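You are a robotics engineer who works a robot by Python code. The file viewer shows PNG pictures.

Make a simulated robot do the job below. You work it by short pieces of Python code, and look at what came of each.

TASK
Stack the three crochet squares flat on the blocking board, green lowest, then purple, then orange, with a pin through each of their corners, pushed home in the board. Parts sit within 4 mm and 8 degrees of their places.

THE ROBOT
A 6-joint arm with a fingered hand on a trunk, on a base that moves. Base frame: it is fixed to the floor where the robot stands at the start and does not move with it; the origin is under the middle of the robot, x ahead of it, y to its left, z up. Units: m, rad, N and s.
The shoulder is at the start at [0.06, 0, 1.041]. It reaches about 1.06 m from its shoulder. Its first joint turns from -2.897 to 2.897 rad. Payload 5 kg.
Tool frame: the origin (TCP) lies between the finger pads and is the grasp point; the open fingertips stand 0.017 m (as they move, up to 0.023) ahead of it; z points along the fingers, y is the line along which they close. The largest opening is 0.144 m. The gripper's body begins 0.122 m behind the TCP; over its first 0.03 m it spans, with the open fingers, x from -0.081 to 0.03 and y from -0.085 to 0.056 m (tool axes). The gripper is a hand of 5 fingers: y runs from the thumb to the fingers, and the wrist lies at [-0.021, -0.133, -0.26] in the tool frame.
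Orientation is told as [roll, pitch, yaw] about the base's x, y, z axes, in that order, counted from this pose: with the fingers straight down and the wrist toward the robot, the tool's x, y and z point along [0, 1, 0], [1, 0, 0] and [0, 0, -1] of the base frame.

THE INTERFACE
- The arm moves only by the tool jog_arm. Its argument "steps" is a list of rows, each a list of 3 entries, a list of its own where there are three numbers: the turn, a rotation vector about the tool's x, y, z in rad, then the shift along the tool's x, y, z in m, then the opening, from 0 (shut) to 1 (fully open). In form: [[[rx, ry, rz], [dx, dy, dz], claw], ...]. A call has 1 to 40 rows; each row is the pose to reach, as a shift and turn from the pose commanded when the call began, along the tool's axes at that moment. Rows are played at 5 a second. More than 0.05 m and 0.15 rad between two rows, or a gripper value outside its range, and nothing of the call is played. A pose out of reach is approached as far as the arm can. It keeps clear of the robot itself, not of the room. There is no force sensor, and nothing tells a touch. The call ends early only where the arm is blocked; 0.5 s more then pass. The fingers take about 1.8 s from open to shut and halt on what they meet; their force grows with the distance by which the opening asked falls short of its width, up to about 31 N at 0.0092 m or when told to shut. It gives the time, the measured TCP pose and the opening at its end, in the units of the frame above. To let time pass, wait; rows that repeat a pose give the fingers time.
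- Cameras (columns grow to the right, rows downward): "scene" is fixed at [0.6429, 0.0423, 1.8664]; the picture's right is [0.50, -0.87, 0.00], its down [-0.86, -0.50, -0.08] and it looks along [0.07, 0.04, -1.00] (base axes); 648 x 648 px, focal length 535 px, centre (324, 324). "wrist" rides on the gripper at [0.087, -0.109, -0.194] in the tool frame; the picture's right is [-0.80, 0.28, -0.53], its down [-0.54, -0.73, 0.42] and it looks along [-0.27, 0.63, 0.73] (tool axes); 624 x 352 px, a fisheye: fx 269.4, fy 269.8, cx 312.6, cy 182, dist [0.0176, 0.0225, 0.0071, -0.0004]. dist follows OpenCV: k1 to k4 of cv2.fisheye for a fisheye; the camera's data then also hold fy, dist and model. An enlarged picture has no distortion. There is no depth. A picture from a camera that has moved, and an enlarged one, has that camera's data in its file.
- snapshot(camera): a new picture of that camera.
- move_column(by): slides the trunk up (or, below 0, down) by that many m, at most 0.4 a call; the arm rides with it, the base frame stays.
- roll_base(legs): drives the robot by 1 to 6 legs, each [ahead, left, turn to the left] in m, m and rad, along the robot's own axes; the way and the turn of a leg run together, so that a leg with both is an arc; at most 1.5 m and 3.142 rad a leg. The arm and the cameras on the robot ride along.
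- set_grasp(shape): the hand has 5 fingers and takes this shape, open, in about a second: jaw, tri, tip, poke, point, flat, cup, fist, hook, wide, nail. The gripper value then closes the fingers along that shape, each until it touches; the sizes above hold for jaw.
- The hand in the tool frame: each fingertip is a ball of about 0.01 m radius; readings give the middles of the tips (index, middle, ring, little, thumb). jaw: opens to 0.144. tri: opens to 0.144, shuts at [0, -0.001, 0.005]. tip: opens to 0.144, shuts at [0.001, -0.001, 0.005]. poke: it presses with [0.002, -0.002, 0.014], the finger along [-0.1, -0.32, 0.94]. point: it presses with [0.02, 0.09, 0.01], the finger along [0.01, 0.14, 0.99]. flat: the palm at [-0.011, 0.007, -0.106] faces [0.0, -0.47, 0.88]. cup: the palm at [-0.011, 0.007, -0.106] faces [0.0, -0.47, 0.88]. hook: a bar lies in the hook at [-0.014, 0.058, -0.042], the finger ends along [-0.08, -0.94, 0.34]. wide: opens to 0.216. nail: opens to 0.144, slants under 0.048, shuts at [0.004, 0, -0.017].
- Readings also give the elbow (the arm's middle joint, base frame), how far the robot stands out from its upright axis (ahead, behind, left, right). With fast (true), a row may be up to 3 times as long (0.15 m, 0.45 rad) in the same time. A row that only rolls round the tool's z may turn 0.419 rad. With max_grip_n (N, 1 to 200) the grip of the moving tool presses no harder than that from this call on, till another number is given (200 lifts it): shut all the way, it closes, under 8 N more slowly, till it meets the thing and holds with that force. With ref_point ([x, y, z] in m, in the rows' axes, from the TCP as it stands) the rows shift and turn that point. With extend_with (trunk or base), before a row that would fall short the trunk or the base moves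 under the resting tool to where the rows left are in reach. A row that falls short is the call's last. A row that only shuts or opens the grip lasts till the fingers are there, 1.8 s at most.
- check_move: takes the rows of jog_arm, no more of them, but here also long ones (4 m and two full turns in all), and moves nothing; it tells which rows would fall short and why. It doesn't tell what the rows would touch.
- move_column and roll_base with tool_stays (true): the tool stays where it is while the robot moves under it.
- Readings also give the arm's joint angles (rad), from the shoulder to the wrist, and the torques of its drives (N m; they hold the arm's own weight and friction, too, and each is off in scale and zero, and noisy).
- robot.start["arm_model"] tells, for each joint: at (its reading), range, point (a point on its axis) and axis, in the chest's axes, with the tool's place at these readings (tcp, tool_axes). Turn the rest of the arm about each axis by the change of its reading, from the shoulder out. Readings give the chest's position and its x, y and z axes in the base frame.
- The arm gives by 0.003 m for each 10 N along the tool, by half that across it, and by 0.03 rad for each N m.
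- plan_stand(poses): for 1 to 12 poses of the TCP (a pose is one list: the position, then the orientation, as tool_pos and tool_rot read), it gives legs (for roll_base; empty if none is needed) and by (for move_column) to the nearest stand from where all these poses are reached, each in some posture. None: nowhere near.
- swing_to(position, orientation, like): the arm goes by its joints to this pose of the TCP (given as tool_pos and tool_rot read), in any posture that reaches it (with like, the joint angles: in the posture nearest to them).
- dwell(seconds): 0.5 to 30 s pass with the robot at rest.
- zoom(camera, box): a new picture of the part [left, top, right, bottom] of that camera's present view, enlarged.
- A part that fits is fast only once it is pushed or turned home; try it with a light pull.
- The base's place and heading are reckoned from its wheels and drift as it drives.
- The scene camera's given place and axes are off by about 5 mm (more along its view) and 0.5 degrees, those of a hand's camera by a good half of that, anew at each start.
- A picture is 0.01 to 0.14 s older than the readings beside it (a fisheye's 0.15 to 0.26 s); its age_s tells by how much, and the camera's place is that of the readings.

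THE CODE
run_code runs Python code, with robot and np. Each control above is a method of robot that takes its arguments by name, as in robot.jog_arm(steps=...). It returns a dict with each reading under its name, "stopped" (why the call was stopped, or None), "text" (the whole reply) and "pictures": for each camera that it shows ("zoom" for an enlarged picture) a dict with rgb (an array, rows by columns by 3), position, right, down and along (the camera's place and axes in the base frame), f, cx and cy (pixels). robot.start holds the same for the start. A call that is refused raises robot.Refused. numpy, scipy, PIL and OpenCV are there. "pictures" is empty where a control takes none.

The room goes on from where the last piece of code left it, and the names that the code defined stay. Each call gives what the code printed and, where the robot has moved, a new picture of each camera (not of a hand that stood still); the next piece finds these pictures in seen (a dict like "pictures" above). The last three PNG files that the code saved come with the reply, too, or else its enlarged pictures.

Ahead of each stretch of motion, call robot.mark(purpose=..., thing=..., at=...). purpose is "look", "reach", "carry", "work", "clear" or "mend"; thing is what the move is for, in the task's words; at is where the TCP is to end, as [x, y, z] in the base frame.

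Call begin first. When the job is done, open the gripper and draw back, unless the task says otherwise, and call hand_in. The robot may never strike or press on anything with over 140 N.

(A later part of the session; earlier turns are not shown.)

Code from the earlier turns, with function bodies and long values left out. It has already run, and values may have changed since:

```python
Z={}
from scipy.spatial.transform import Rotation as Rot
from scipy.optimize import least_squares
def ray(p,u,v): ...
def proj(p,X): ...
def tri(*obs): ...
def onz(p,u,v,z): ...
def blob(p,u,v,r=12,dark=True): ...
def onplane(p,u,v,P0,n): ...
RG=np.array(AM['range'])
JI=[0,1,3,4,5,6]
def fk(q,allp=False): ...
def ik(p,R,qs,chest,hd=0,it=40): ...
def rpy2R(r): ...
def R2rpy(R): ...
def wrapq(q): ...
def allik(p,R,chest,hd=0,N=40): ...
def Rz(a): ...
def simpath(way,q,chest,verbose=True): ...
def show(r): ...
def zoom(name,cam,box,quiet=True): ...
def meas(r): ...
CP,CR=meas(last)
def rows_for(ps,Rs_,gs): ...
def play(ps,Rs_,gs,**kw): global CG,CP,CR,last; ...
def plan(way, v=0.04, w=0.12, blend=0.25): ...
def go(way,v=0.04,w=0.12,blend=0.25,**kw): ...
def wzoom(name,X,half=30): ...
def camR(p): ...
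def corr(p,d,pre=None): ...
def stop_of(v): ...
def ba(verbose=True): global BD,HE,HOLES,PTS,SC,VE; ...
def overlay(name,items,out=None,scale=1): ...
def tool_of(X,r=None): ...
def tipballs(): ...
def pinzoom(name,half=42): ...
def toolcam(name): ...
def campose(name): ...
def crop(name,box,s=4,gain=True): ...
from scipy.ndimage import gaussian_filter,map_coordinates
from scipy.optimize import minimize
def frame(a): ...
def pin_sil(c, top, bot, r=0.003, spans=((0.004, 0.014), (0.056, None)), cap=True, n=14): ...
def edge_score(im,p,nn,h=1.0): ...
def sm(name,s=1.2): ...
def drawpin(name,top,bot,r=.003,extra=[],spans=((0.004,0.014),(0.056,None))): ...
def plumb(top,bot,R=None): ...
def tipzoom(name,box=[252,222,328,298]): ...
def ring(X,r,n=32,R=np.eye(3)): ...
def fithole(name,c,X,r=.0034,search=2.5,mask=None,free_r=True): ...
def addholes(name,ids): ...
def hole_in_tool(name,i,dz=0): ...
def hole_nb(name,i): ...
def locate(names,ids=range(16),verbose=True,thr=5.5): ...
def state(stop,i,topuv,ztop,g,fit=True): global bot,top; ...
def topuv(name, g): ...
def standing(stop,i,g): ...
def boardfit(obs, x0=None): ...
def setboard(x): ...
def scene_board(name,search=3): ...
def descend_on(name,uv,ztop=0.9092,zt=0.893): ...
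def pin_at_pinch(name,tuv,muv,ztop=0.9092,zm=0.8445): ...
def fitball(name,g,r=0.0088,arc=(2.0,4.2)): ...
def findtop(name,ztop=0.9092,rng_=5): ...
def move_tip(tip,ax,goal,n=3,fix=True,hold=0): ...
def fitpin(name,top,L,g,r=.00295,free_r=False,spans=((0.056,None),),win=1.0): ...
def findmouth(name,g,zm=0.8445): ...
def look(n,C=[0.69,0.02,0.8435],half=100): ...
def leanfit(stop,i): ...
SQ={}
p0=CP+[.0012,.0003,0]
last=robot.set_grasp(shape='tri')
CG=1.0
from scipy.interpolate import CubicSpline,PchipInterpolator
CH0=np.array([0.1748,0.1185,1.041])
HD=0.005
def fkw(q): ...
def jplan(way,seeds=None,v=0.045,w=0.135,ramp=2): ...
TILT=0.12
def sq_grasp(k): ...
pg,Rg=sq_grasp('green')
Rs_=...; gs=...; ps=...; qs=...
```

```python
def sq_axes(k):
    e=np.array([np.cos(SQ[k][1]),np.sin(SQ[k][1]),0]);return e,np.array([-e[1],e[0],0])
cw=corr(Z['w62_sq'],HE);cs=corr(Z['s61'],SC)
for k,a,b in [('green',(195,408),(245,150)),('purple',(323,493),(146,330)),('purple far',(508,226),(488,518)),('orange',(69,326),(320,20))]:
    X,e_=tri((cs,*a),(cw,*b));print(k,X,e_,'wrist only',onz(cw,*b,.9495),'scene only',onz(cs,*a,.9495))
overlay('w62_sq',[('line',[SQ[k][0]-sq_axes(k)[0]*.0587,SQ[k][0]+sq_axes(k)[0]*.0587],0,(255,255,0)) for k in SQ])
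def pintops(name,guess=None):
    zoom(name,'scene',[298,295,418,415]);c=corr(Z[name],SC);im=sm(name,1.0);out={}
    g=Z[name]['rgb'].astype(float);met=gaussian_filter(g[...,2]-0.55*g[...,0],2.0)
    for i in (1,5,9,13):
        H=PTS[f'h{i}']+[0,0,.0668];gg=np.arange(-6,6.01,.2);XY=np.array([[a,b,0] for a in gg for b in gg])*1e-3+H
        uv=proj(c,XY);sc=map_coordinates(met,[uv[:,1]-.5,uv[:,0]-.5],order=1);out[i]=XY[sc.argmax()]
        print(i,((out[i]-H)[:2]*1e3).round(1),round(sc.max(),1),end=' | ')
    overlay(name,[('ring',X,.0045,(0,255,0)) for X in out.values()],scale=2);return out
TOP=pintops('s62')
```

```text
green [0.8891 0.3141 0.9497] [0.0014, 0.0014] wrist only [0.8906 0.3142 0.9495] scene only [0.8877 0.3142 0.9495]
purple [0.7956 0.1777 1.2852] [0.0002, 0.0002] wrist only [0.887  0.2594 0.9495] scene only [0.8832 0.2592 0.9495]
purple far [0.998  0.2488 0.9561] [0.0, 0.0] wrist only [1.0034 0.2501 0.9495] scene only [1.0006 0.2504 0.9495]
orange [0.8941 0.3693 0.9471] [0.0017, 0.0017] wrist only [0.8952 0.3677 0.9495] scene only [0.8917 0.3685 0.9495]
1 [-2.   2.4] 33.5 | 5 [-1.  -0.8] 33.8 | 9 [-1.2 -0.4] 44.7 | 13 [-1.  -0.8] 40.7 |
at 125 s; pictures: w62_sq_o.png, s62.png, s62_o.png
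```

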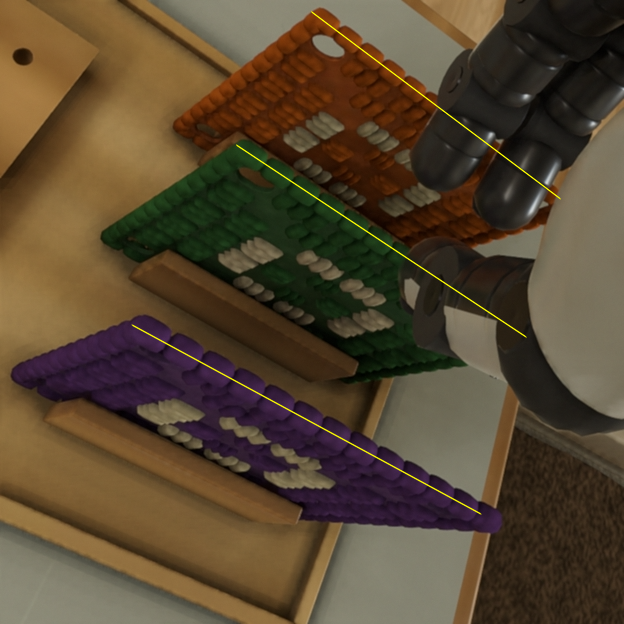

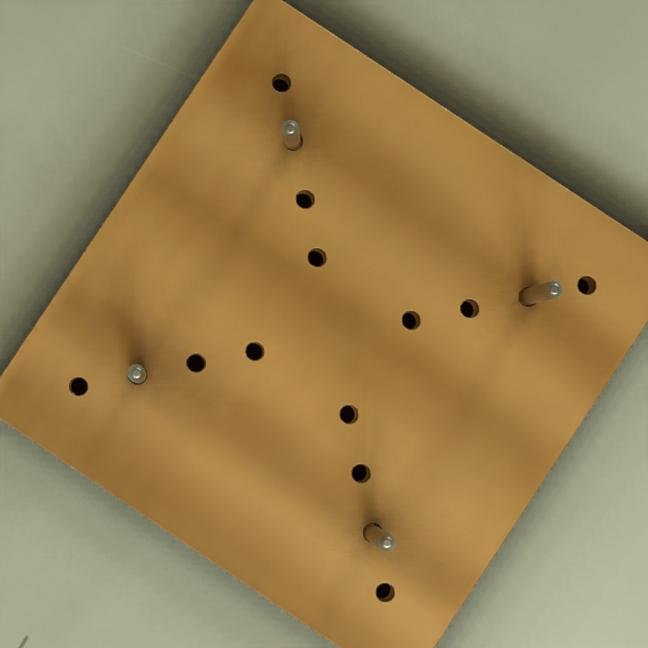

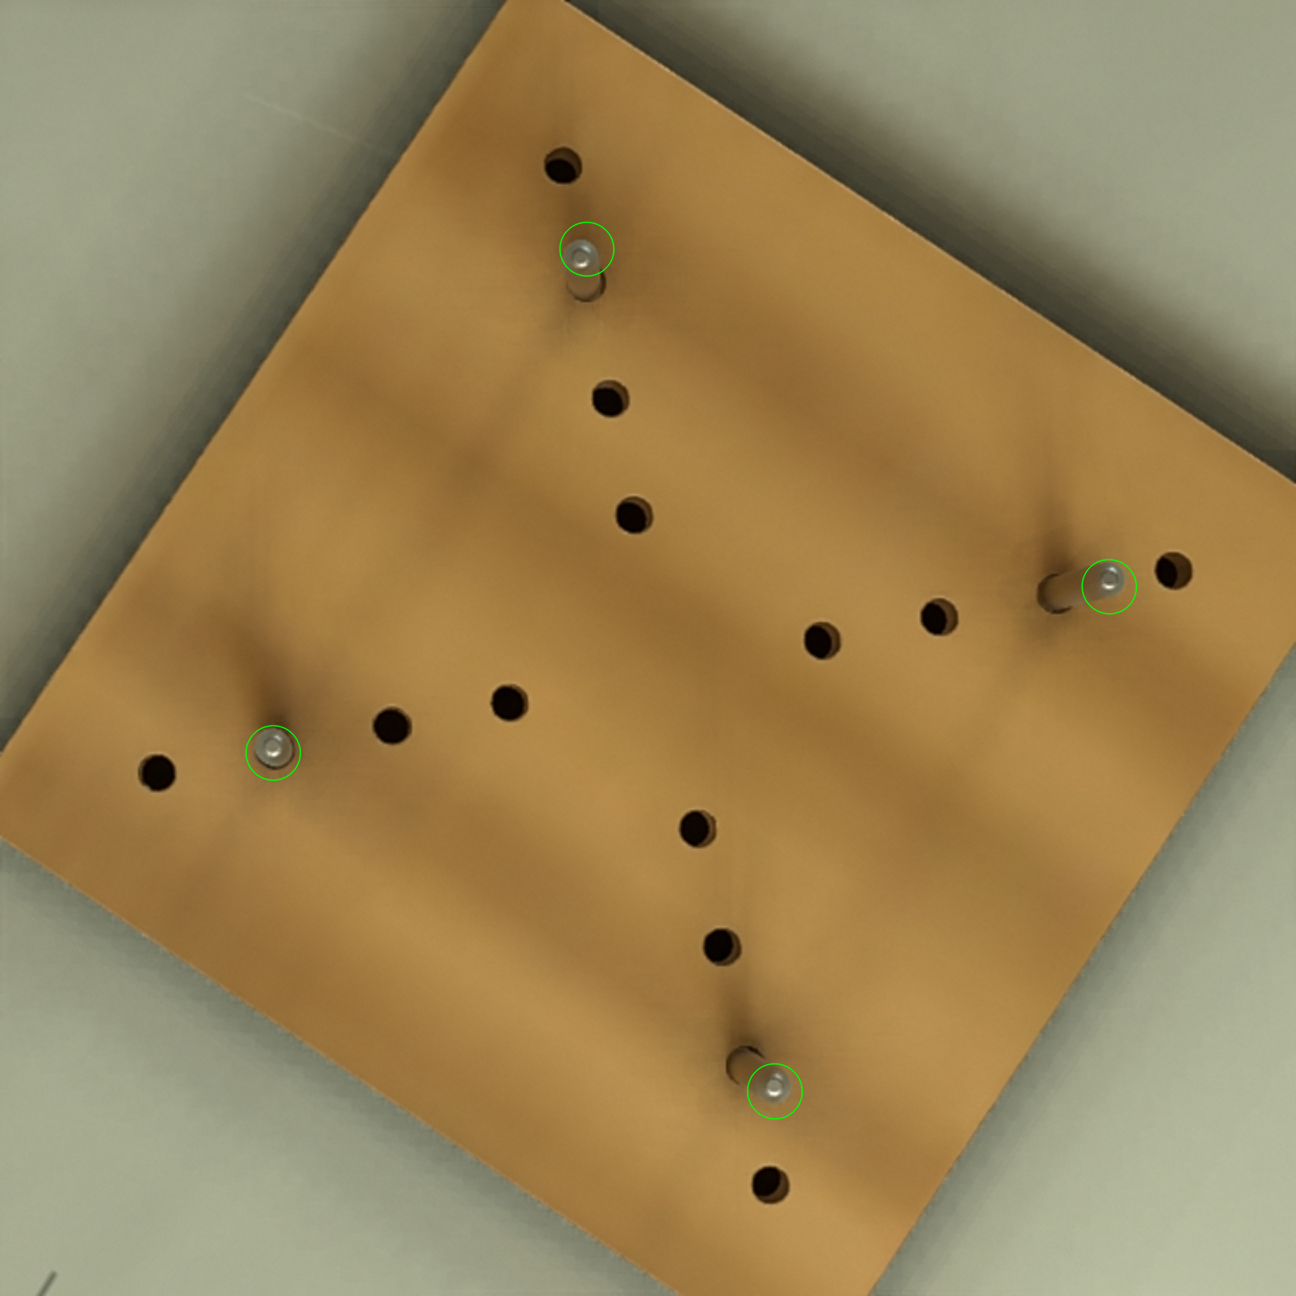

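```python
c=corr(Z['s62'],SC)
TOP={i:onz(c,*uv,BD[2]+.0668) for i,uv in {1:(290.7,128.7),5:(555,289.7),9:(387.5,543.5),13:(136.7,373.7)}.items()}
print({i:((TOP[i]-PTS[f'h{i}'])[:2]*1e3).round(1) for i in TOP})
for k in SQ:SQ[k]=(SQ[k][0]+[.003,0,0],SQ[k][1])
pg,Rg=sq_grasp('green');goal=pg+[.001,-.0007,0]
ps,Rs_,gs=plan([(goal+[0,0,.03],Rg,.17),(goal,Rg,.17)],v=0.014)
r=play(ps,Rs_,gs)
wzoom('w63_sq',pg+[0,0,-.01],60)
p,R=meas(last);print('edge in tool',R.T@(SQ['green'][0]-p))
```

```text
{1: array([-3.7,  2.5]), 5: array([ 0.1, -0.3]), 9: array([-0.6, -0.1]), 13: array([-0.2, -0.4])}
t 126.3 pos [0.9492 0.3103 0.9391] err mm [-1.1  1.1  0.1] rot err [ 0.0051  0.0016 -0.0067] w 0.0243 tips [0.0134, 0.0218, 0.0058] [-0.0003, -0.0228, 0.0041]
edge in tool [-0.0013 -0.0003 -0.0103]
at 126 s; pictures: scene, wrist, w63_sq.png
```

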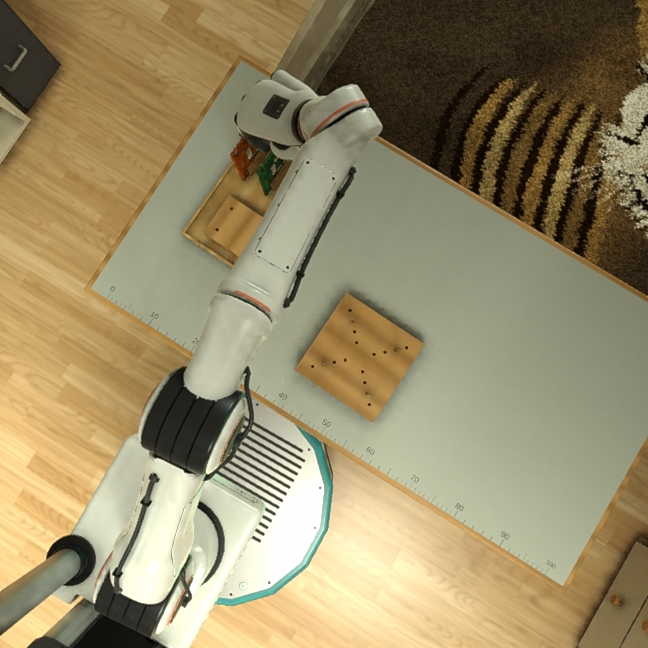

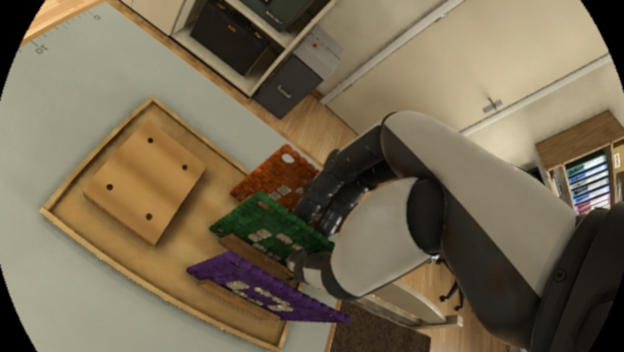

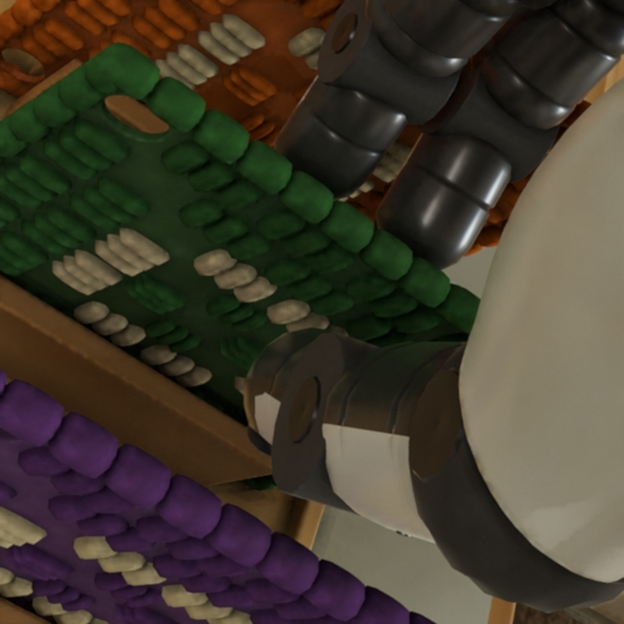

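```python
r=play([CP]*2,[CR]*2,[0,0],max_grip_n=16);print(last['fingertips'])
wzoom('w64_sq',pg+[0,0,-.02],85)
```

```text
t 128.0 pos [0.9493 0.3106 0.9381] err mm [-1.   1.4 -0.9] rot err [ 0.0021  0.0018 -0.0037] w 0.0035 tips [0.0125, 0.0101, 0.0055] [0.0002, -0.0126, 0.0047]
[[0.0125, 0.0101, 0.0055], [-0.0118, 0.0106, 0.0051], [-0.0348, -0.009, -0.0852], [-0.0511, -0.0097, -0.0954], [0.0002, -0.0126, 0.0047]]
at 128 s; pictures: scene, wrist, w64_sq.png
```

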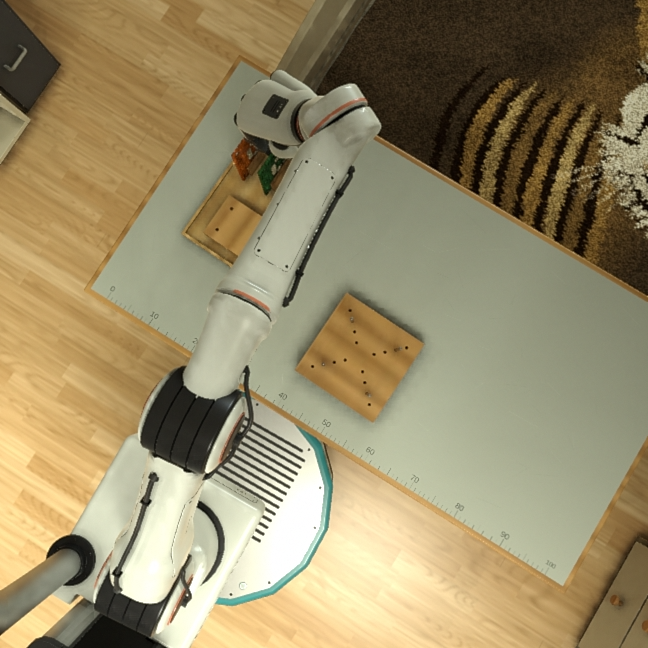

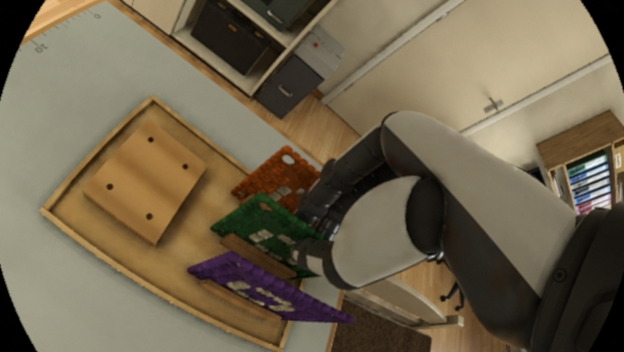

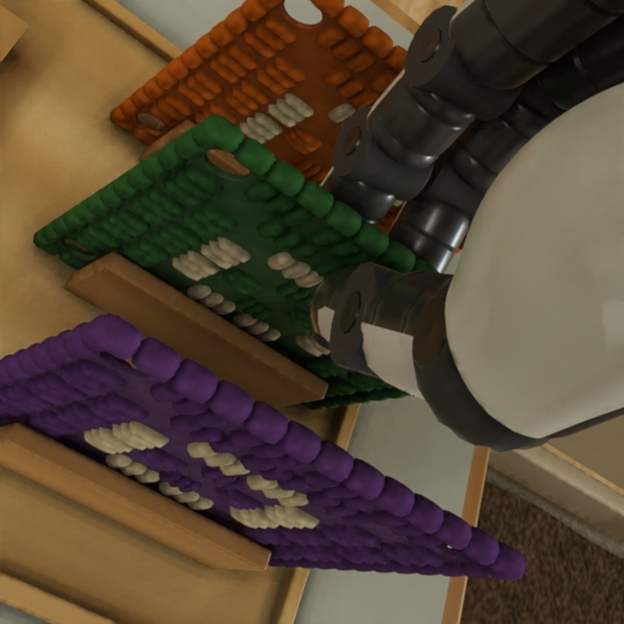

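```python
def square_in_tool(k):
    p,R=meas(last);e,n=sq_axes(k)
    S=np.stack([R.T@-e,R.T@n,R.T@np.array([0,0,-1.])],1)   # square axes: u (about tool x), n (tool y), w (away from the hand)
    c=R.T@(SQ[k][0]-[0,0,.0587]-p);c[1]=-0.001
    return c,S
SC_,SS=square_in_tool('green');print(SC_,SS)
def flat_pose(centre,alpha,yaw=0,roll=0):
    # world axes of the square: u=+x of board, n=down, w=+y of board; far edge down by alpha
    W=Rz(BD[3]+yaw)@np.array([[1,0,0],[0,0,-1],[0,1,0.]]).T@Rot.from_rotvec([-alpha,0,0]).as_matrix()@Rot.from_rotvec([0,0,roll]).as_matrix()
    R=W@SS.T;return np.array(centre)-R@SC_,R
pf,Rf=flat_pose([BD[0]-.0015,BD[1]+.001,0.935],0.1);print(pf,Rf@SS)
CORN=np.array([[a,0,b] for a in (-.063,0,.063) for b in (-.063,0,.063)])
HAND=np.array([[.087,-.109,-.194],[.11,-.12,-.2],[-.082,.04,-.1],[-.04,.055,-.04],[.02,.056,-.09],[.034,-.06,-.12],[-.021,-.133,-.26]])
def clear(ps,Rs_,others):
    out=[]
    for p,R in zip(ps,Rs_):
        X=np.r_[(CORN@SS.T+SC_)@R.T+p,HAND@R.T+p];m=9
        for k in others:
            e,n=sq_axes(k);D=X-(SQ[k][0]-[0,0,.0587]);d=np.stack([np.abs(D@e)-.063,np.abs(D@n)-.004,D[:,2]-.063],1).clip(0);m=min(m,np.linalg.norm(d,axis=1).min())
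        out.append((round(m,3),round(X[:9,2].min(),3),round(X[9:,2].min(),3)))
    return out
def carry_plan(lift,others):
    global CP,CR
    p0,R0=CP.copy(),CR.copy();e,n=sq_axes('green')
    ps=[p0+[0,0,z] for z in (.004,.013,.028,.048)];Rs_=[R0]*4
    CP=ps[-1]
    try:
        qa=ik(p0+[0,0,lift]-e*.06,R0,last['joint angles'],CH0,HD)[0];qf=ik(pf+[0,0,.05],Rf,[.78,.7,0,1.5,0,2,0],CH0,HD)[0]
        qm=(qa+qf)/2;pm,Rm=fkw(qm);pm[2]=max(pm[2],1.04)
        a,b,g,qs=jplan([(p0+[0,0,lift]-e*.06,R0,0),(pm,Rm,0),(pf+[0,0,.05],Rf,0),(pf,Rf,0)],seeds=[qa,qm,qf,None],ramp=1)
    finally:CP=p0
    return ps+a,Rs_+b,[0]*(4+len(a)),qs
ps,Rs_,gs,qs=carry_plan(.15,['purple','orange'])
for a,c_ in zip(ps,clear(ps,Rs_,['purple','orange'])):print(a.round(3),c_)
print(qs[[0,len(qs)//2,-1]].round(2),len(ps))
print(robot.check_move(steps=rows_for(ps,Rs_,gs))['text'])
```

```text
[ 0.0055 -0.001   0.047 ] [[ 0.993   0.0039  0.1177]
 [-0.0037  1.     -0.002 ]
 [-0.1177  0.0016  0.993 ]]
[ 0.69   -0.0511  0.9388] [[ 0.9973 -0.0074  0.0733]
 [-0.0737 -0.0996  0.9923]
 [-0.     -0.995  -0.0998]]
[0.95  0.309 0.943] (np.float64(0.034), np.float64(0.833), np.float64(0.988))
[0.95  0.309 0.952] (np.float64(0.043), np.float64(0.842), np.float64(0.997))
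[0.95  0.309 0.967] (np.float64(0.049), np.float64(0.857), np.float64(1.012))
[0.95  0.309 0.987] (np.float64(0.049), np.float64(0.877), np.float64(1.032))
[0.944 0.312 1.008] (np.float64(0.05), np.float64(0.897), np.float64(1.053))
[0.929 0.315 1.049] (np.float64(0.047), np.float64(0.937), np.float64(1.095))
[0.908 0.315 1.087] (np.float64(0.054), np.float64(0.974), np.float64(1.134))
[0.879 0.307 1.078] (np.float64(0.04), np.float64(0.964), np.float64(1.119))
[0.867 0.287 1.067] (np.float64(0.013), np.float64(0.948), np.float64(1.104))
[0.857 0.266 1.06 ] (np.float64(0.005), np.float64(0.938), np.float64(1.092))
[0.849 0.246 1.055] (np.float64(0.031), np.float64(0.931), np.float64(1.082))
[0.841 0.225 1.052] (np.float64(0.06), np.float64(0.927), np.float64(1.073))
[0.834 0.206 1.05 ] (np.float64(0.086), np.float64(0.924), np.float64(1.065))
[0.827 0.187 1.048] (np.float64(0.109), np.float64(0.923), np.float64(1.057))
[0.82  0.169 1.046] (np.float64(0.126), np.float64(0.923), np.float64(1.05))
[0.813 0.151 1.045] (np.float64(0.14), np.float64(0.925), np.float64(1.043))
[0.805 0.134 1.044] (np.float64(0.156), np.float64(0.927), np.float64(1.035))
[0.798 0.118 1.043] (np.float64(0.17), np.float64(0.93), np.float64(1.028))
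[0.791 0.103 1.041] (np.float64(0.176), np.float64(0.934), np.float64(1.02))
[0.783 0.089 1.039] (np.float64(0.179), np.float64(0.937), np.float64(1.012))
[0.775 0.075 1.036] (np.float64(0.181), np.float64(0.941), np.float64(1.004))
[0.767 0.061 1.033] (np.float64(0.182), np.float64(0.946), np.float64(0.996))
[0.76  0.048 1.031] (np.float64(0.183), np.float64(0.951), np.float64(0.989))
[0.752 0.034 1.028] (np.float64(0.185), np.float64(0.956), np.float64(0.982))
[0.745 0.021 1.024] (np.float64(0.188), np.float64(0.961), np.float64(0.976))
[0.737 0.008 1.021] (np.float64(0.191), np.float64(0.966), np.float64(0.97))
[ 0.729 -0.005  1.017] (np.float64(0.197), np.float64(0.97), np.float64(0.964))
[ 0.721 -0.018  1.012] (np.float64(0.204), np.float64(0.974), np.float64(0.959))
[ 0.713 -0.03   1.007] (np.float64(0.213), np.float64(0.977), np.float64(0.954))
[ 0.704 -0.041  1.001] (np.float64(0.223), np.float64(0.98), np.float64(0.949))
[ 0.694 -0.05   0.994] (np.float64(0.234), np.float64(0.98), np.float64(0.943))
[ 0.688 -0.049  0.961] (np.float64(0.235), np.float64(0.95), np.float64(0.911))
[ 0.69  -0.051  0.939] (np.float64(0.235), np.float64(0.929), np.float64(0.889))
[[-0.08  0.78  0.    0.87  0.19  1.55 -2.03]
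 [ 0.32  0.59  0.    1.19 -0.04  1.91 -1.06]
 [ 0.75  0.67  0.    1.5  -0.13  2.   -0.03]] 33
would fall short: row 32, 33 (row 32: joint 6 at its end (1 is at the shoulder); short by 0.016 m and 2.967 rad; another posture of the arm reaches the last pose; with extend_with the robot looks for a place from which the rows are in reach)
fingertips at the last pose, as now bent (base frame): [[0.702, -0.046, 0.927], [0.677, -0.048, 0.928], [0.658, -0.137, 0.957], [0.643, -0.147, 0.958], [0.689, -0.046, 0.951]]
at 128 s; pictures: scene, wrist
```

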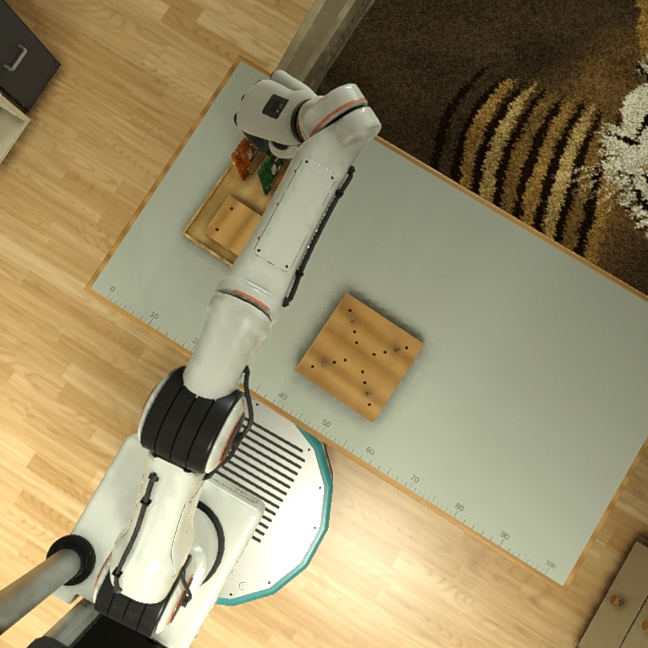

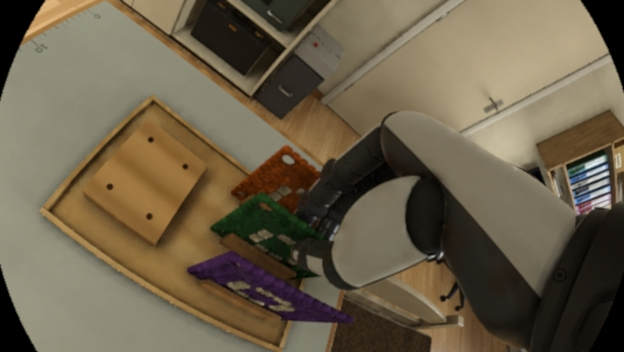

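```python
def carry_plan(lift,back=.06,zmid=1.06,n0=(.004,.013,.028,.048)):
    global CP,CR
    p0,R0=CP.copy(),CR.copy();e,n=sq_axes('green')
    ps=[p0+[0,0,z] for z in n0];Rs_=[R0]*len(n0)
    CP=ps[-1]
    try:
        pa=p0+[0,0,lift]-e*back
        qa=ik(pa,R0,last['joint angles'],CH0,HD)[0];qf=ik(pf+[0,0,.05],Rf,[.78,.7,0,1.5,0,2,0],CH0,HD)[0]
        q1=qa*.8+qf*.2;p1,R1=fkw(q1);p1[2]=pa[2]
        qm=qa*.45+qf*.55;pm,Rm=fkw(qm);pm[2]=zmid
        a,b,g,qs=jplan([(pa,R0,0),(p1,R1,0),(pm,Rm,0),(pf+[0,0,.05],Rf,0),(pf,Rf,0)],seeds=[qa,q1,qm,qf,None],ramp=1)
    finally:CP=p0
    return ps+a,Rs_+b,[0]*(len(n0)+len(a)),qs
ps,Rs_,gs,qs=carry_plan(.15)
cl=clear(ps,Rs_,['purple','orange'])
print(np.c_[np.array(ps),np.array(cl)].round(3))
K=13
print(robot.check_move(steps=rows_for(ps[:K],Rs_[:K],gs[:K]))['text'])
```

```text
[[ 0.95   0.309  0.943  0.034  0.833  0.988]
 [ 0.95   0.309  0.952  0.043  0.842  0.997]
 [ 0.95   0.309  0.967  0.049  0.857  1.012]
 [ 0.95   0.309  0.987  0.049  0.877  1.032]
 [ 0.942  0.312  1.007  0.05   0.896  1.052]
 [ 0.924  0.315  1.047  0.048  0.935  1.092]
 [ 0.9    0.315  1.083  0.054  0.971  1.128]
 [ 0.88   0.301  1.087  0.037  0.973  1.129]
 [ 0.872  0.279  1.086  0.014  0.967  1.123]
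 [ 0.865  0.257  1.086  0.018  0.964  1.119]
 [ 0.859  0.235  1.087  0.04   0.963  1.115]
 [ 0.853  0.214  1.089  0.065  0.964  1.112]
 [ 0.846  0.195  1.09   0.09   0.964  1.107]
 [ 0.837  0.177  1.088  0.114  0.963  1.099]
 [ 0.828  0.16   1.084  0.137  0.961  1.089]
 [ 0.818  0.144  1.08   0.153  0.96   1.078]
 [ 0.808  0.129  1.076  0.168  0.959  1.067]
 [ 0.799  0.115  1.071  0.181  0.959  1.056]
 [ 0.79   0.101  1.067  0.188  0.96   1.045]
 [ 0.781  0.088  1.062  0.19   0.962  1.035]
 [ 0.773  0.074  1.058  0.191  0.964  1.025]
 [ 0.766  0.06   1.053  0.191  0.967  1.015]
 [ 0.759  0.047  1.049  0.191  0.97   1.006]
 [ 0.752  0.033  1.044  0.192  0.972  0.998]
 [ 0.744  0.02   1.038  0.193  0.975  0.989]
 [ 0.737  0.007  1.033  0.196  0.978  0.982]
 [ 0.729 -0.006  1.027  0.2    0.98   0.974]
 [ 0.721 -0.019  1.02   0.206  0.982  0.967]
 [ 0.713 -0.031  1.013  0.214  0.983  0.96 ]
 [ 0.704 -0.042  1.005  0.224  0.983  0.952]
 [ 0.694 -0.051  0.995  0.235  0.981  0.944]
 [ 0.688 -0.049  0.961  0.235  0.95   0.911]
 [ 0.69  -0.051  0.939  0.235  0.929  0.889]]
every row is in reach
fingertips at the last pose, as now bent (base frame): [[0.839, 0.211, 1.087], [0.858, 0.196, 1.079], [0.894, 0.158, 1.16], [0.909, 0.148, 1.163], [0.836, 0.184, 1.087]]
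at 128 s; pictures: scene, wrist
```

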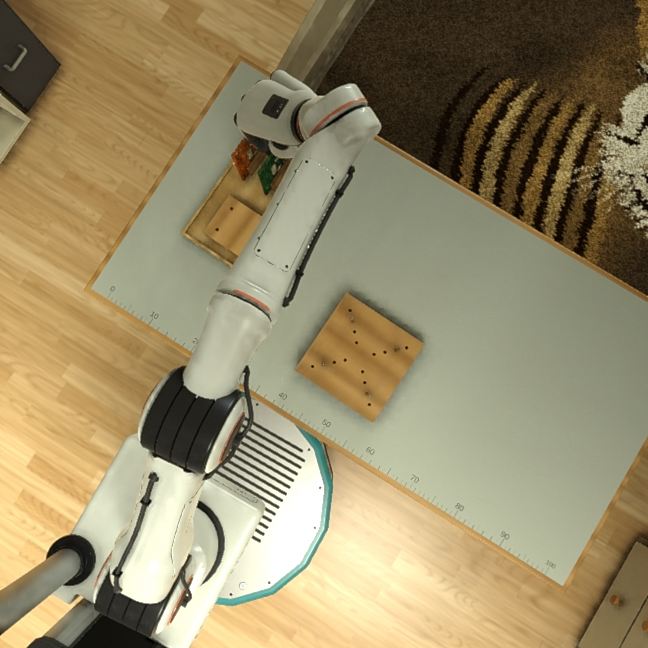

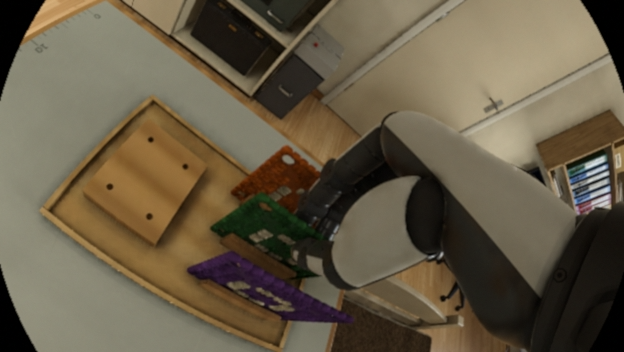

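```python
ps,Rs_,gs,qs=carry_plan(.165,back=.07)
print(min(c_[0] for c_ in clear(ps,Rs_,['purple','orange'])))
robot.mark(purpose='carry',thing='green square',at=[0.69,-0.051,0.895])
r=play(ps[:K],Rs_[:K],gs[:K])
p,R=meas(last);wzoom('w65_sq',p+R@SC_,75)
```

```text
0.027
t 131.1 pos [0.8457 0.2001 1.1035] err mm [ 3.9 -2.  -0.8] rot err [0.0045 0.0053 0.0007] w 0.0033 tips [0.0125, 0.0101, 0.0055] [0.0002, -0.0126, 0.0047]
at 131 s; pictures: scene, wrist, w65_sq.png
```

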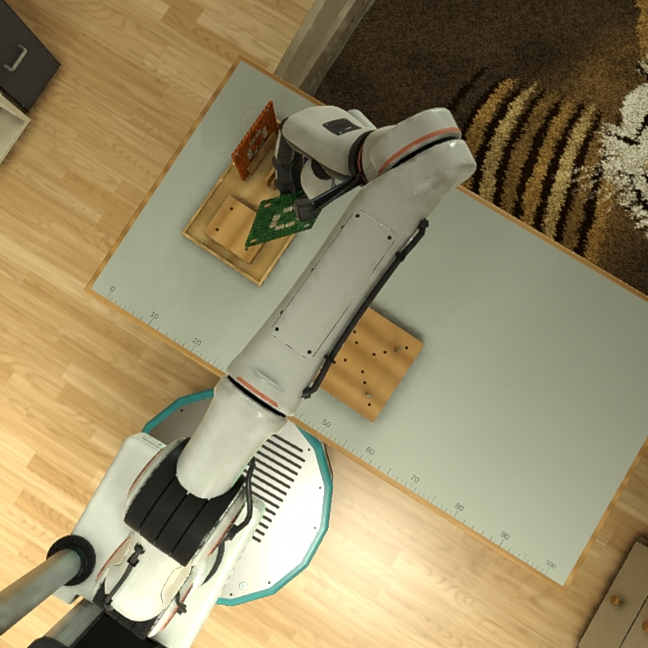

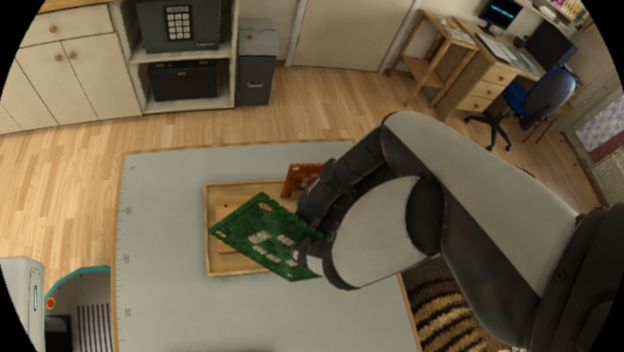

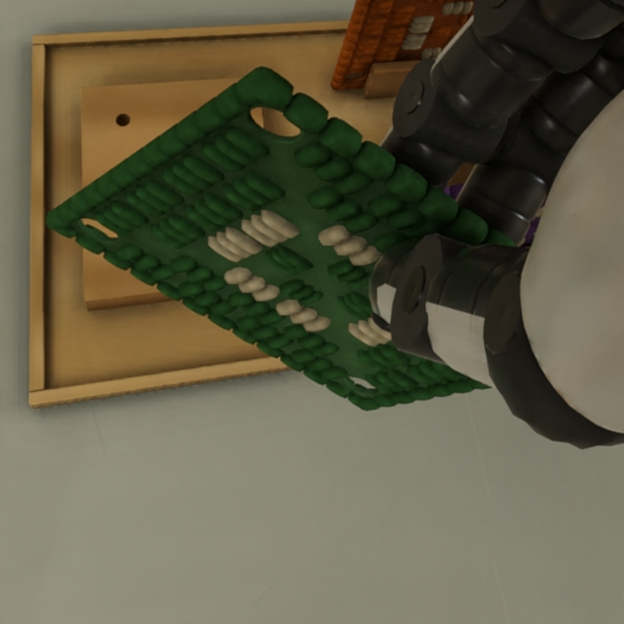

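```python
HS=np.array([[.05,0,-.05],[.05,0,.05],[-.05,0,.05],[-.05,0,-.05]])   # over pins 5, 1, 13, 9
def fit_inhand(name,obs):
    c=toolcam(name)
    def f(x):
        S=Rot.from_rotvec(x[3:]).as_matrix()@SS
        return np.r_[np.concatenate([proj(c,SC_+x[:3]+S@HS[j])[0]-uv for j,uv in obs.items()])/1.5,x[:3]/.003,x[3:]/.05]
    s=least_squares(f,np.zeros(6),x_scale=1e-3);print(s.x,s.fun.round(1));return SC_+s.x[:3],Rot.from_rotvec(s.x[3:]).as_matrix()@SS
fit_inhand('w65_sq',{0:(276,120),1:(99,228.5),2:(362,383)})
print(robot.check_move(steps=rows_for(ps[K:],Rs_[K:],gs[K:]))['text'])
r=play(ps[K:]+[ps[-1]]*2,Rs_[K:]+[Rs_[-1]]*2,gs[K:]+[0,0])
p,R=meas(last);wzoom('w66_sq',p+R@SC_+[0,0,-.02],85)
zoom('s66','scene',[298,295,418,415])
```

```text
[-0.0004 -0.0018  0.0009  0.0228  0.0006 -0.0135] [-0.  -0.  -0.  -0.1  0.1 -0.  -0.1 -0.6  0.3  0.5  0.  -0.3]
every row is in reach
fingertips at the last pose, as now bent (base frame): [[0.702, -0.046, 0.928], [0.677, -0.048, 0.928], [0.658, -0.145, 0.954], [0.641, -0.152, 0.957], [0.69, -0.046, 0.951]]
t 136.2 pos [ 0.6924 -0.0517  0.9383] err mm [ 2.4 -0.6 -0.5] rot err [-0.0018 -0.001  -0.0032] w 0.0033 tips [0.0125, 0.0101, 0.0055] [0.0002, -0.0126, 0.0047]
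at 136 s; pictures: scene, wrist, w66_sq.png, s66.png
```

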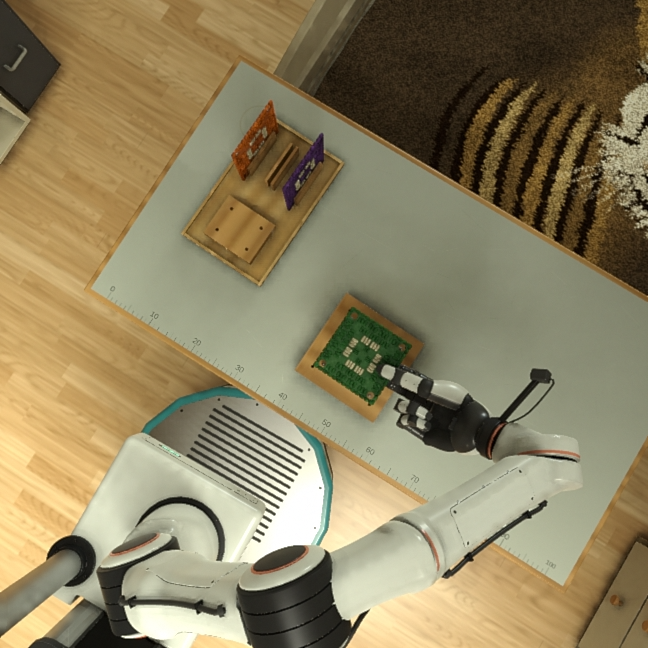

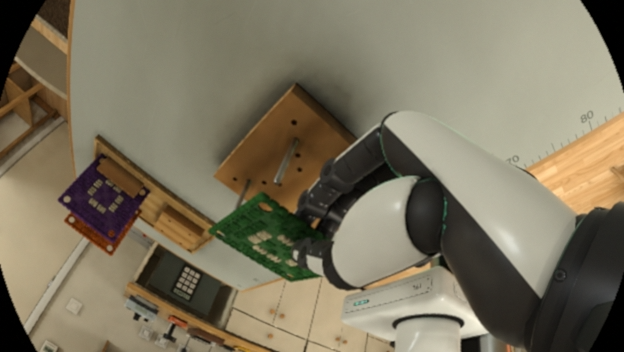

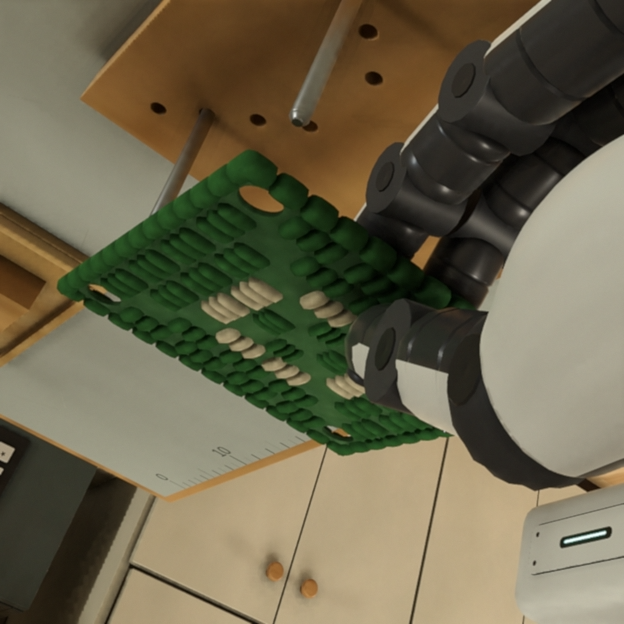

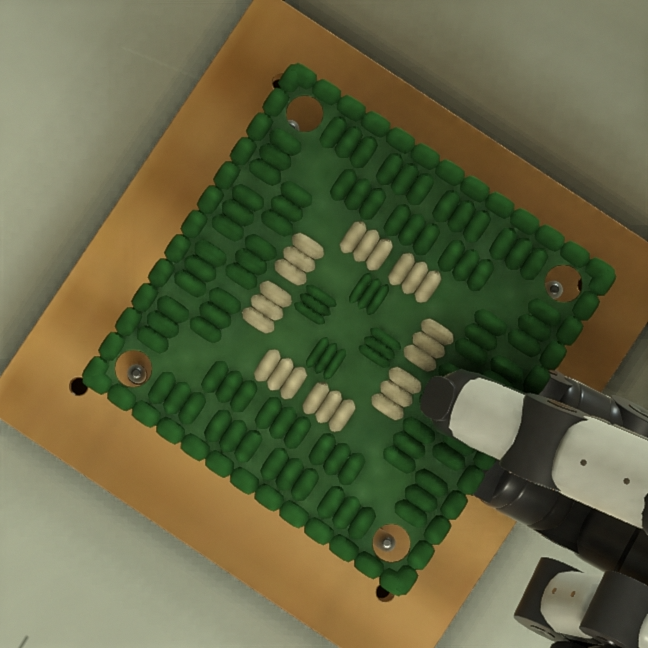

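```python
PID=[5,1,13,9]
def fit_world(sname,sobs,wname=None,wobs={},refine=True):
    p,R=meas(last);c0=p+R@SC_;W0=R@SS;cs=corr(Z[sname],SC)
    if wname:
        pc,Rc=campose(wname);p=(p+pc)/2;cw=toolcam(wname)
    so={}
    for j,uv in sobs.items():
        X=onz(cs,*uv,(c0+W0@HS[j])[2])
        if refine:X,rr,sc=fithole(sname,cs,X,r=.0059,search=1)
        so[j]=proj(cs,X)[0]
    def f(x):
        c=c0+x[:3];W=Rot.from_rotvec(x[3:6]).as_matrix()@W0
        res=[np.concatenate([proj(cs,c+W@HS[j])[0]-uv for j,uv in so.items()])/.7,x[:3]/.004,x[3:6]/.04,x[6:9]/.0012]
        if wname:res.append(np.concatenate([proj(cw,R.T@(c+W@HS[j]-p-x[6:9]))[0]-uv for j,uv in wobs.items()])/1.5)
        return np.concatenate(res)
    s=least_squares(f,np.zeros(9),x_scale=1e-3);c=c0+s.x[:3];W=Rot.from_rotvec(s.x[3:6]).as_matrix()@W0
    print('dx',s.x,'res',np.abs(s.fun).max().round(1))
    for j,i in enumerate(PID):print(' hole over pin',i,((c+W@HS[j]-TOP[i])*1e3).round(1))
    return c,W
c,W=fit_world('s66',{0:(563,284),1:(304,113),2:(133,370),3:(391,543)},'w66_sq',{0:(262,197),1:(104,293),2:(339,432)})
print(c,W)
```

```text
dx [-0.0007  0.0008  0.0012  0.0205 -0.0103 -0.0004 -0.0006 -0.0003 -0.0006] res 0.5
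 hole over pin 5 [ 0.   1.4 30.2]
 hole over pin 1 [ 4.2 -1.8 22.2]
 hole over pin 13 [ 0.8  1.5 21.2]
 hole over pin 9 [ 0.8  1.5 29.3]
[ 0.6953 -0.0039  0.9356] [[ 0.997   0.0035  0.0779]
 [-0.0774 -0.0809  0.9937]
 [ 0.0098 -0.9967 -0.0804]]
at 136 s; pictures: none, as the robot has not moved
```

```python
def best_align(c,W,ids=(0,1,2,3),wts=None):
    Hh=np.array([c+W@HS[j] for j in range(4)])-c;T=np.array([TOP[i] for i in PID])-c
    def res(x):return np.linalg.norm(((Hh@Rz(x[2]*.01).T)[:,:2]+x[:2]*1e-3-T[:,:2]),axis=1)*1e3
    w_=np.array([1. if j in ids else 0.3 for j in range(4)])
    s=minimize(lambda x:((res(x)*w_)**8).sum()**.125,np.zeros(3),method='Powell');print('align',s.x.round(2),'residual mm',res(s.x).round(1))
    return np.r_[s.x[:2]*1e-3,0],s.x[2]*.01
def move_square(c,d,rv,n=3,hold=2,g=0):
    cc=CP+CR@SC_;ps=[];Rs_=[]
    for t in list(np.sin(np.linspace(0,np.pi/2,n+1)[1:]))+[1]*hold:
        Rn=Rot.from_rotvec(np.array(rv)*t).as_matrix()@CR;ps.append(cc+d*t-Rn@SC_);Rs_.append(Rn)
    return play(ps,Rs_,[g]*len(ps))
def sq_look(n):
    p,R=meas(last);wzoom(f'w{n}_sq',p+R@SC_+[0,0,-.02],85);zoom(f's{n}','scene',[298,295,418,415])
p,R=meas(last);SC_=R.T@(c-p);SS=R.T@W
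d,psi=best_align(c,W)
r=move_square(c,d+[0,0,-.0135],[0,0,psi])
sq_look(67)
```

```text
align [-1.5  -0.62  2.31] residual mm [1.9 2.  1.9 0.5]
t 137.3 pos [ 0.6898 -0.0535  0.9244] err mm [ 0.2 -1.8 -0.9] rot err [-0.0016  0.0016 -0.0024] w 0.0033 tips [0.0125, 0.0101, 0.0055] [0.0002, -0.0126, 0.0047]
at 137 s; pictures: scene, wrist, w67_sq.png, s67.png
```

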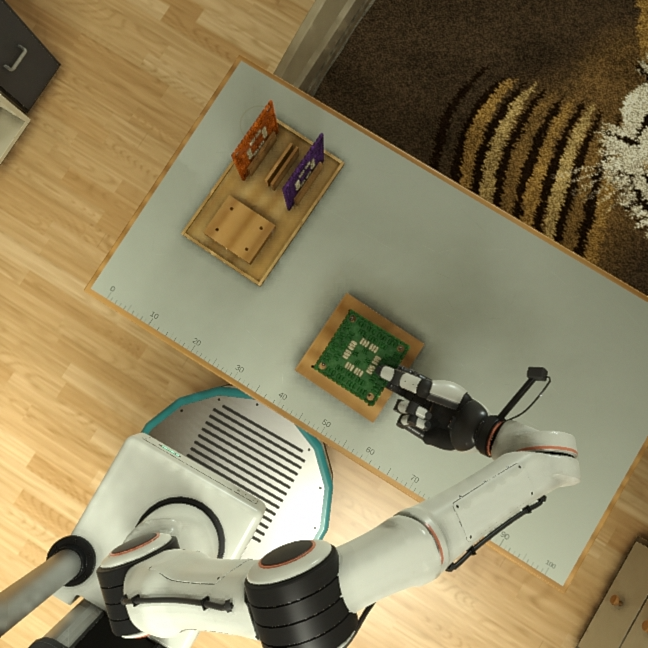

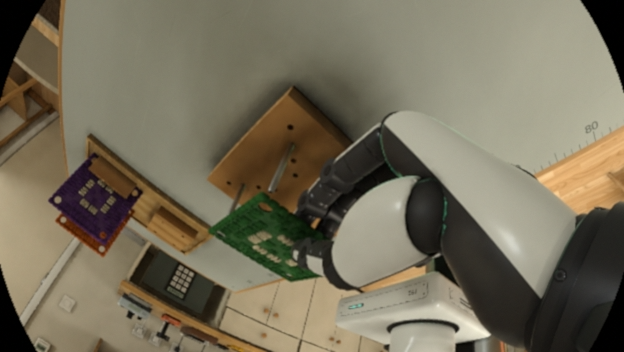

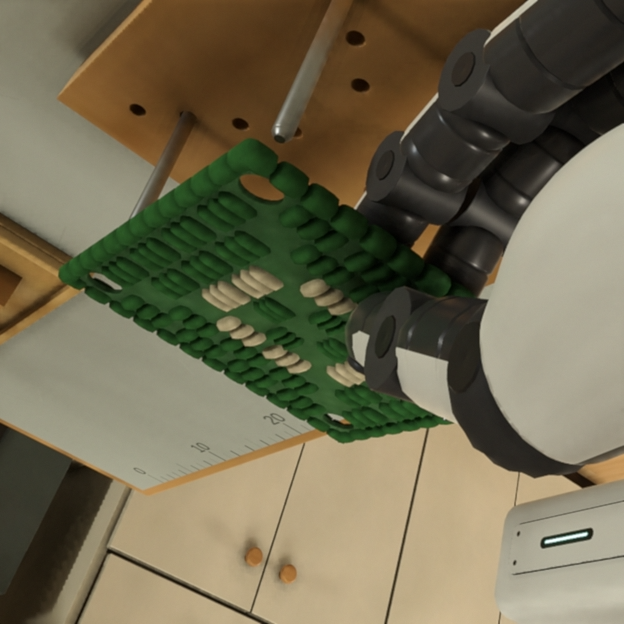

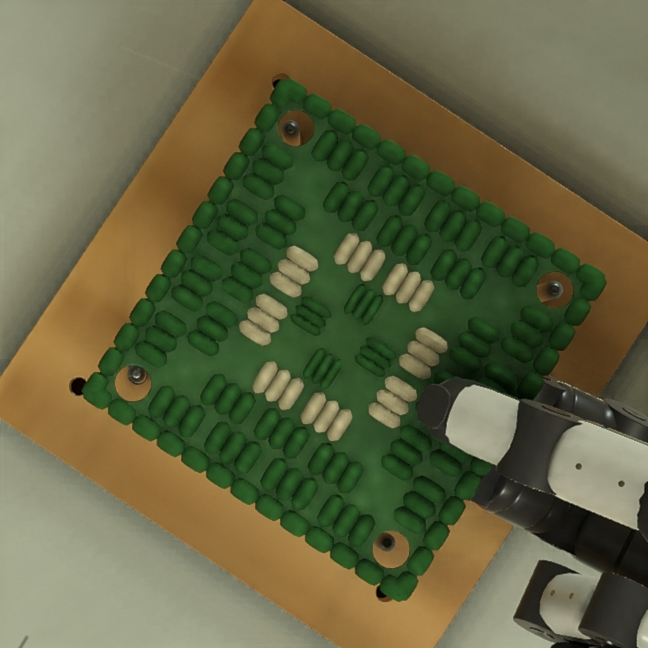

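```python
c,W=fit_world('s67',{0:(555,289),1:(296,128),2:(133,384),3:(391,550)},'w67_sq',{0:(262,186),1:(105,281),2:(339,419)})
d,psi=best_align(c,W)
p0=CP+d*.75;R1=Rz(psi*.5)@CR;p0=p0+CR@SC_-R1@SC_
ps=[p0-[0,0,z] for z in (.001,.003,.006,.010,.014,.018)]
tq=last['joint torques']
r=play(ps,[R1]*6,[0]*6);print(tq,last['joint torques'])
sq_look(68)
```

```text
dx [ 0.0008  0.0008 -0.0005 -0.0015 -0.0009 -0.0008 -0.0002  0.     -0.0002] res 0.3
 hole over pin 5 [-1.7  1.5 15.8]
 hole over pin 1 [ 0.2 -1.5  7.6]
 hole over pin 13 [-3.4 -0.6  6.8]
 hole over pin 9 [-1.1 -0.6 15. ]
align [ 1.46  0.37 -0.03] residual mm [1.9 2.  1.9 0.4]
t 138.9 pos [ 0.69   -0.0524  0.9059] err mm [-0.7 -1.  -1.4] rot err [0.0014 0.0017 0.0007] w 0.003 tips [0.0125, 0.0101, 0.0055] [0.0002, -0.0126, 0.0047]
[0.13, -43.39, 0.52, -11.67, 1.07, 2.8, -0.01] [0.26, -43.6, 0.4, -11.88, 1.01, 2.9, -0.05]
at 139 s; pictures: scene, wrist, w68_sq.png, s68.png
```

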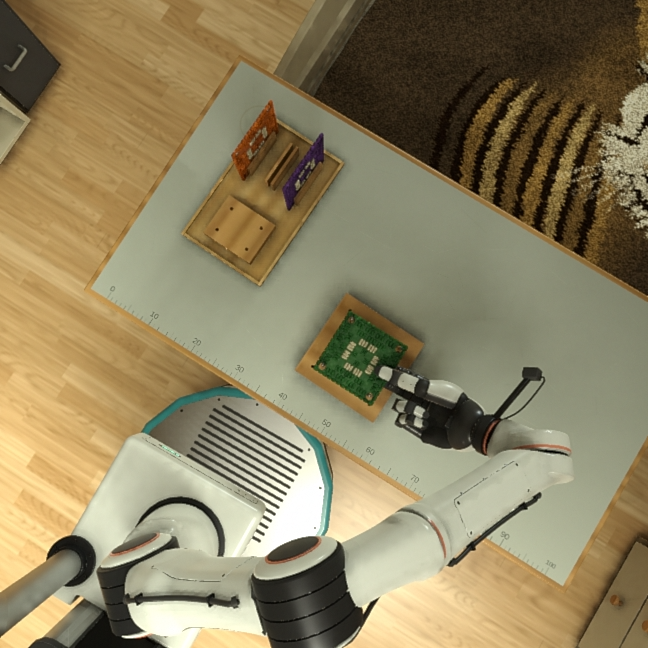

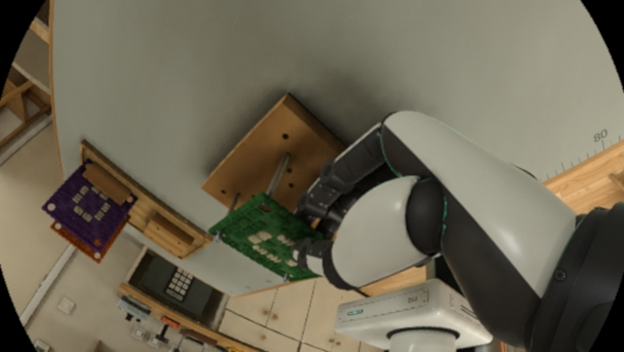

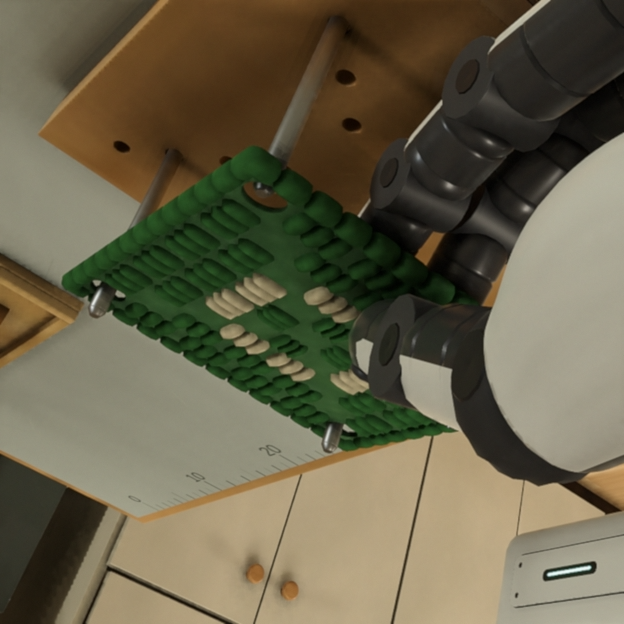

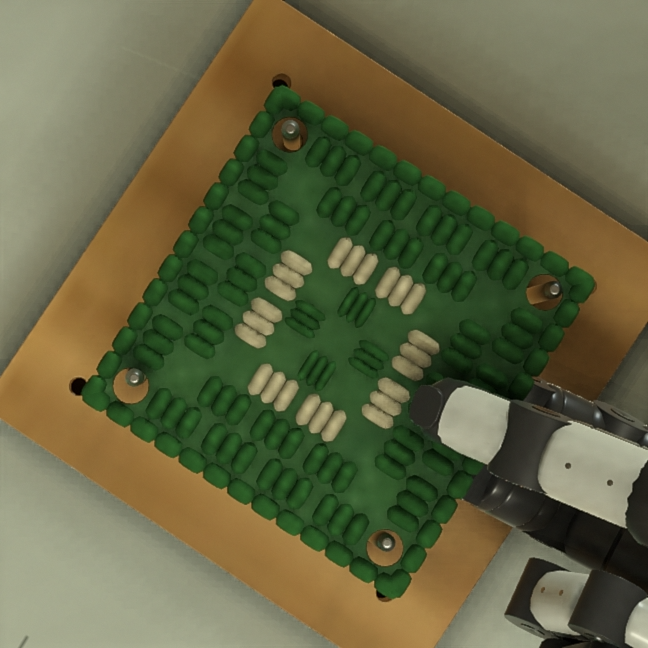

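```python
cw=toolcam('w68_sq')
for nm,uv in [('PIP outer',(478,40)),('PIP hub',(468,76)),('DIP outer',(393,143)),('DIP hub',(389,172)),('prox outer',(545,0))]:
    print(nm,[onplane(cw,*uv,np.array([x,0,0]),np.array([1.,0,0])).round(3) for x in (.022,.026)])
c,W=fit_world('s68',{0:(545,293),1:(290,135),2:(131,386),3:(385,548)})
print(c-BD[:3],W)
cs=corr(Z['s68'],SC);p,R=meas(last)
for uv in [(510,600),(530,565)]:print('ring',R.T@(onz(cs,*uv,p[2]-.035)-p))
print('board edge',R.T@(BD[:3]+Rz(BD[3])@[0,-.09,0]-p),R.T@(BD[:3]+Rz(BD[3])@[-.04,-.09,0]-p))
```

```text
PIP outer [array([ 0.022,  0.055, -0.038]), array([ 0.026,  0.044, -0.048])]
PIP hub [array([ 0.022,  0.04 , -0.04 ]), array([ 0.026,  0.03 , -0.05 ])]
DIP outer [array([ 0.022,  0.035, -0.005]), array([ 0.026,  0.026, -0.016])]
DIP hub [array([ 0.022,  0.022, -0.011]), array([ 0.026,  0.013, -0.022])]
prox outer [array([ 0.022,  0.047, -0.069]), array([ 0.026,  0.037, -0.077])]
dx [-0.      0.0003 -0.002  -0.0012  0.0047  0.0011  0.      0.      0.    ] res 0.8
 hole over pin 5 [-2.2  2.4 -4.5]
 hole over pin 1 [ -0.8  -0.6 -12.4]
 hole over pin 13 [ -4.4  -0.2 -12.6]
 hole over pin 9 [-1.6 -0.3 -4.7]
[-0.0033  0.0008  0.0582] [[ 0.9988 -0.0016  0.0495]
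 [-0.0495 -0.0787  0.9957]
 [ 0.0023 -0.9969 -0.0787]]
ring [-0.0479  0.0401 -0.0413]
ring [-0.0342  0.04   -0.0424]
board edge [-0.0035  0.0668 -0.0357] [-0.0431  0.0669 -0.0301]
at 139 s; pictures: none, as the robot has not moved
```

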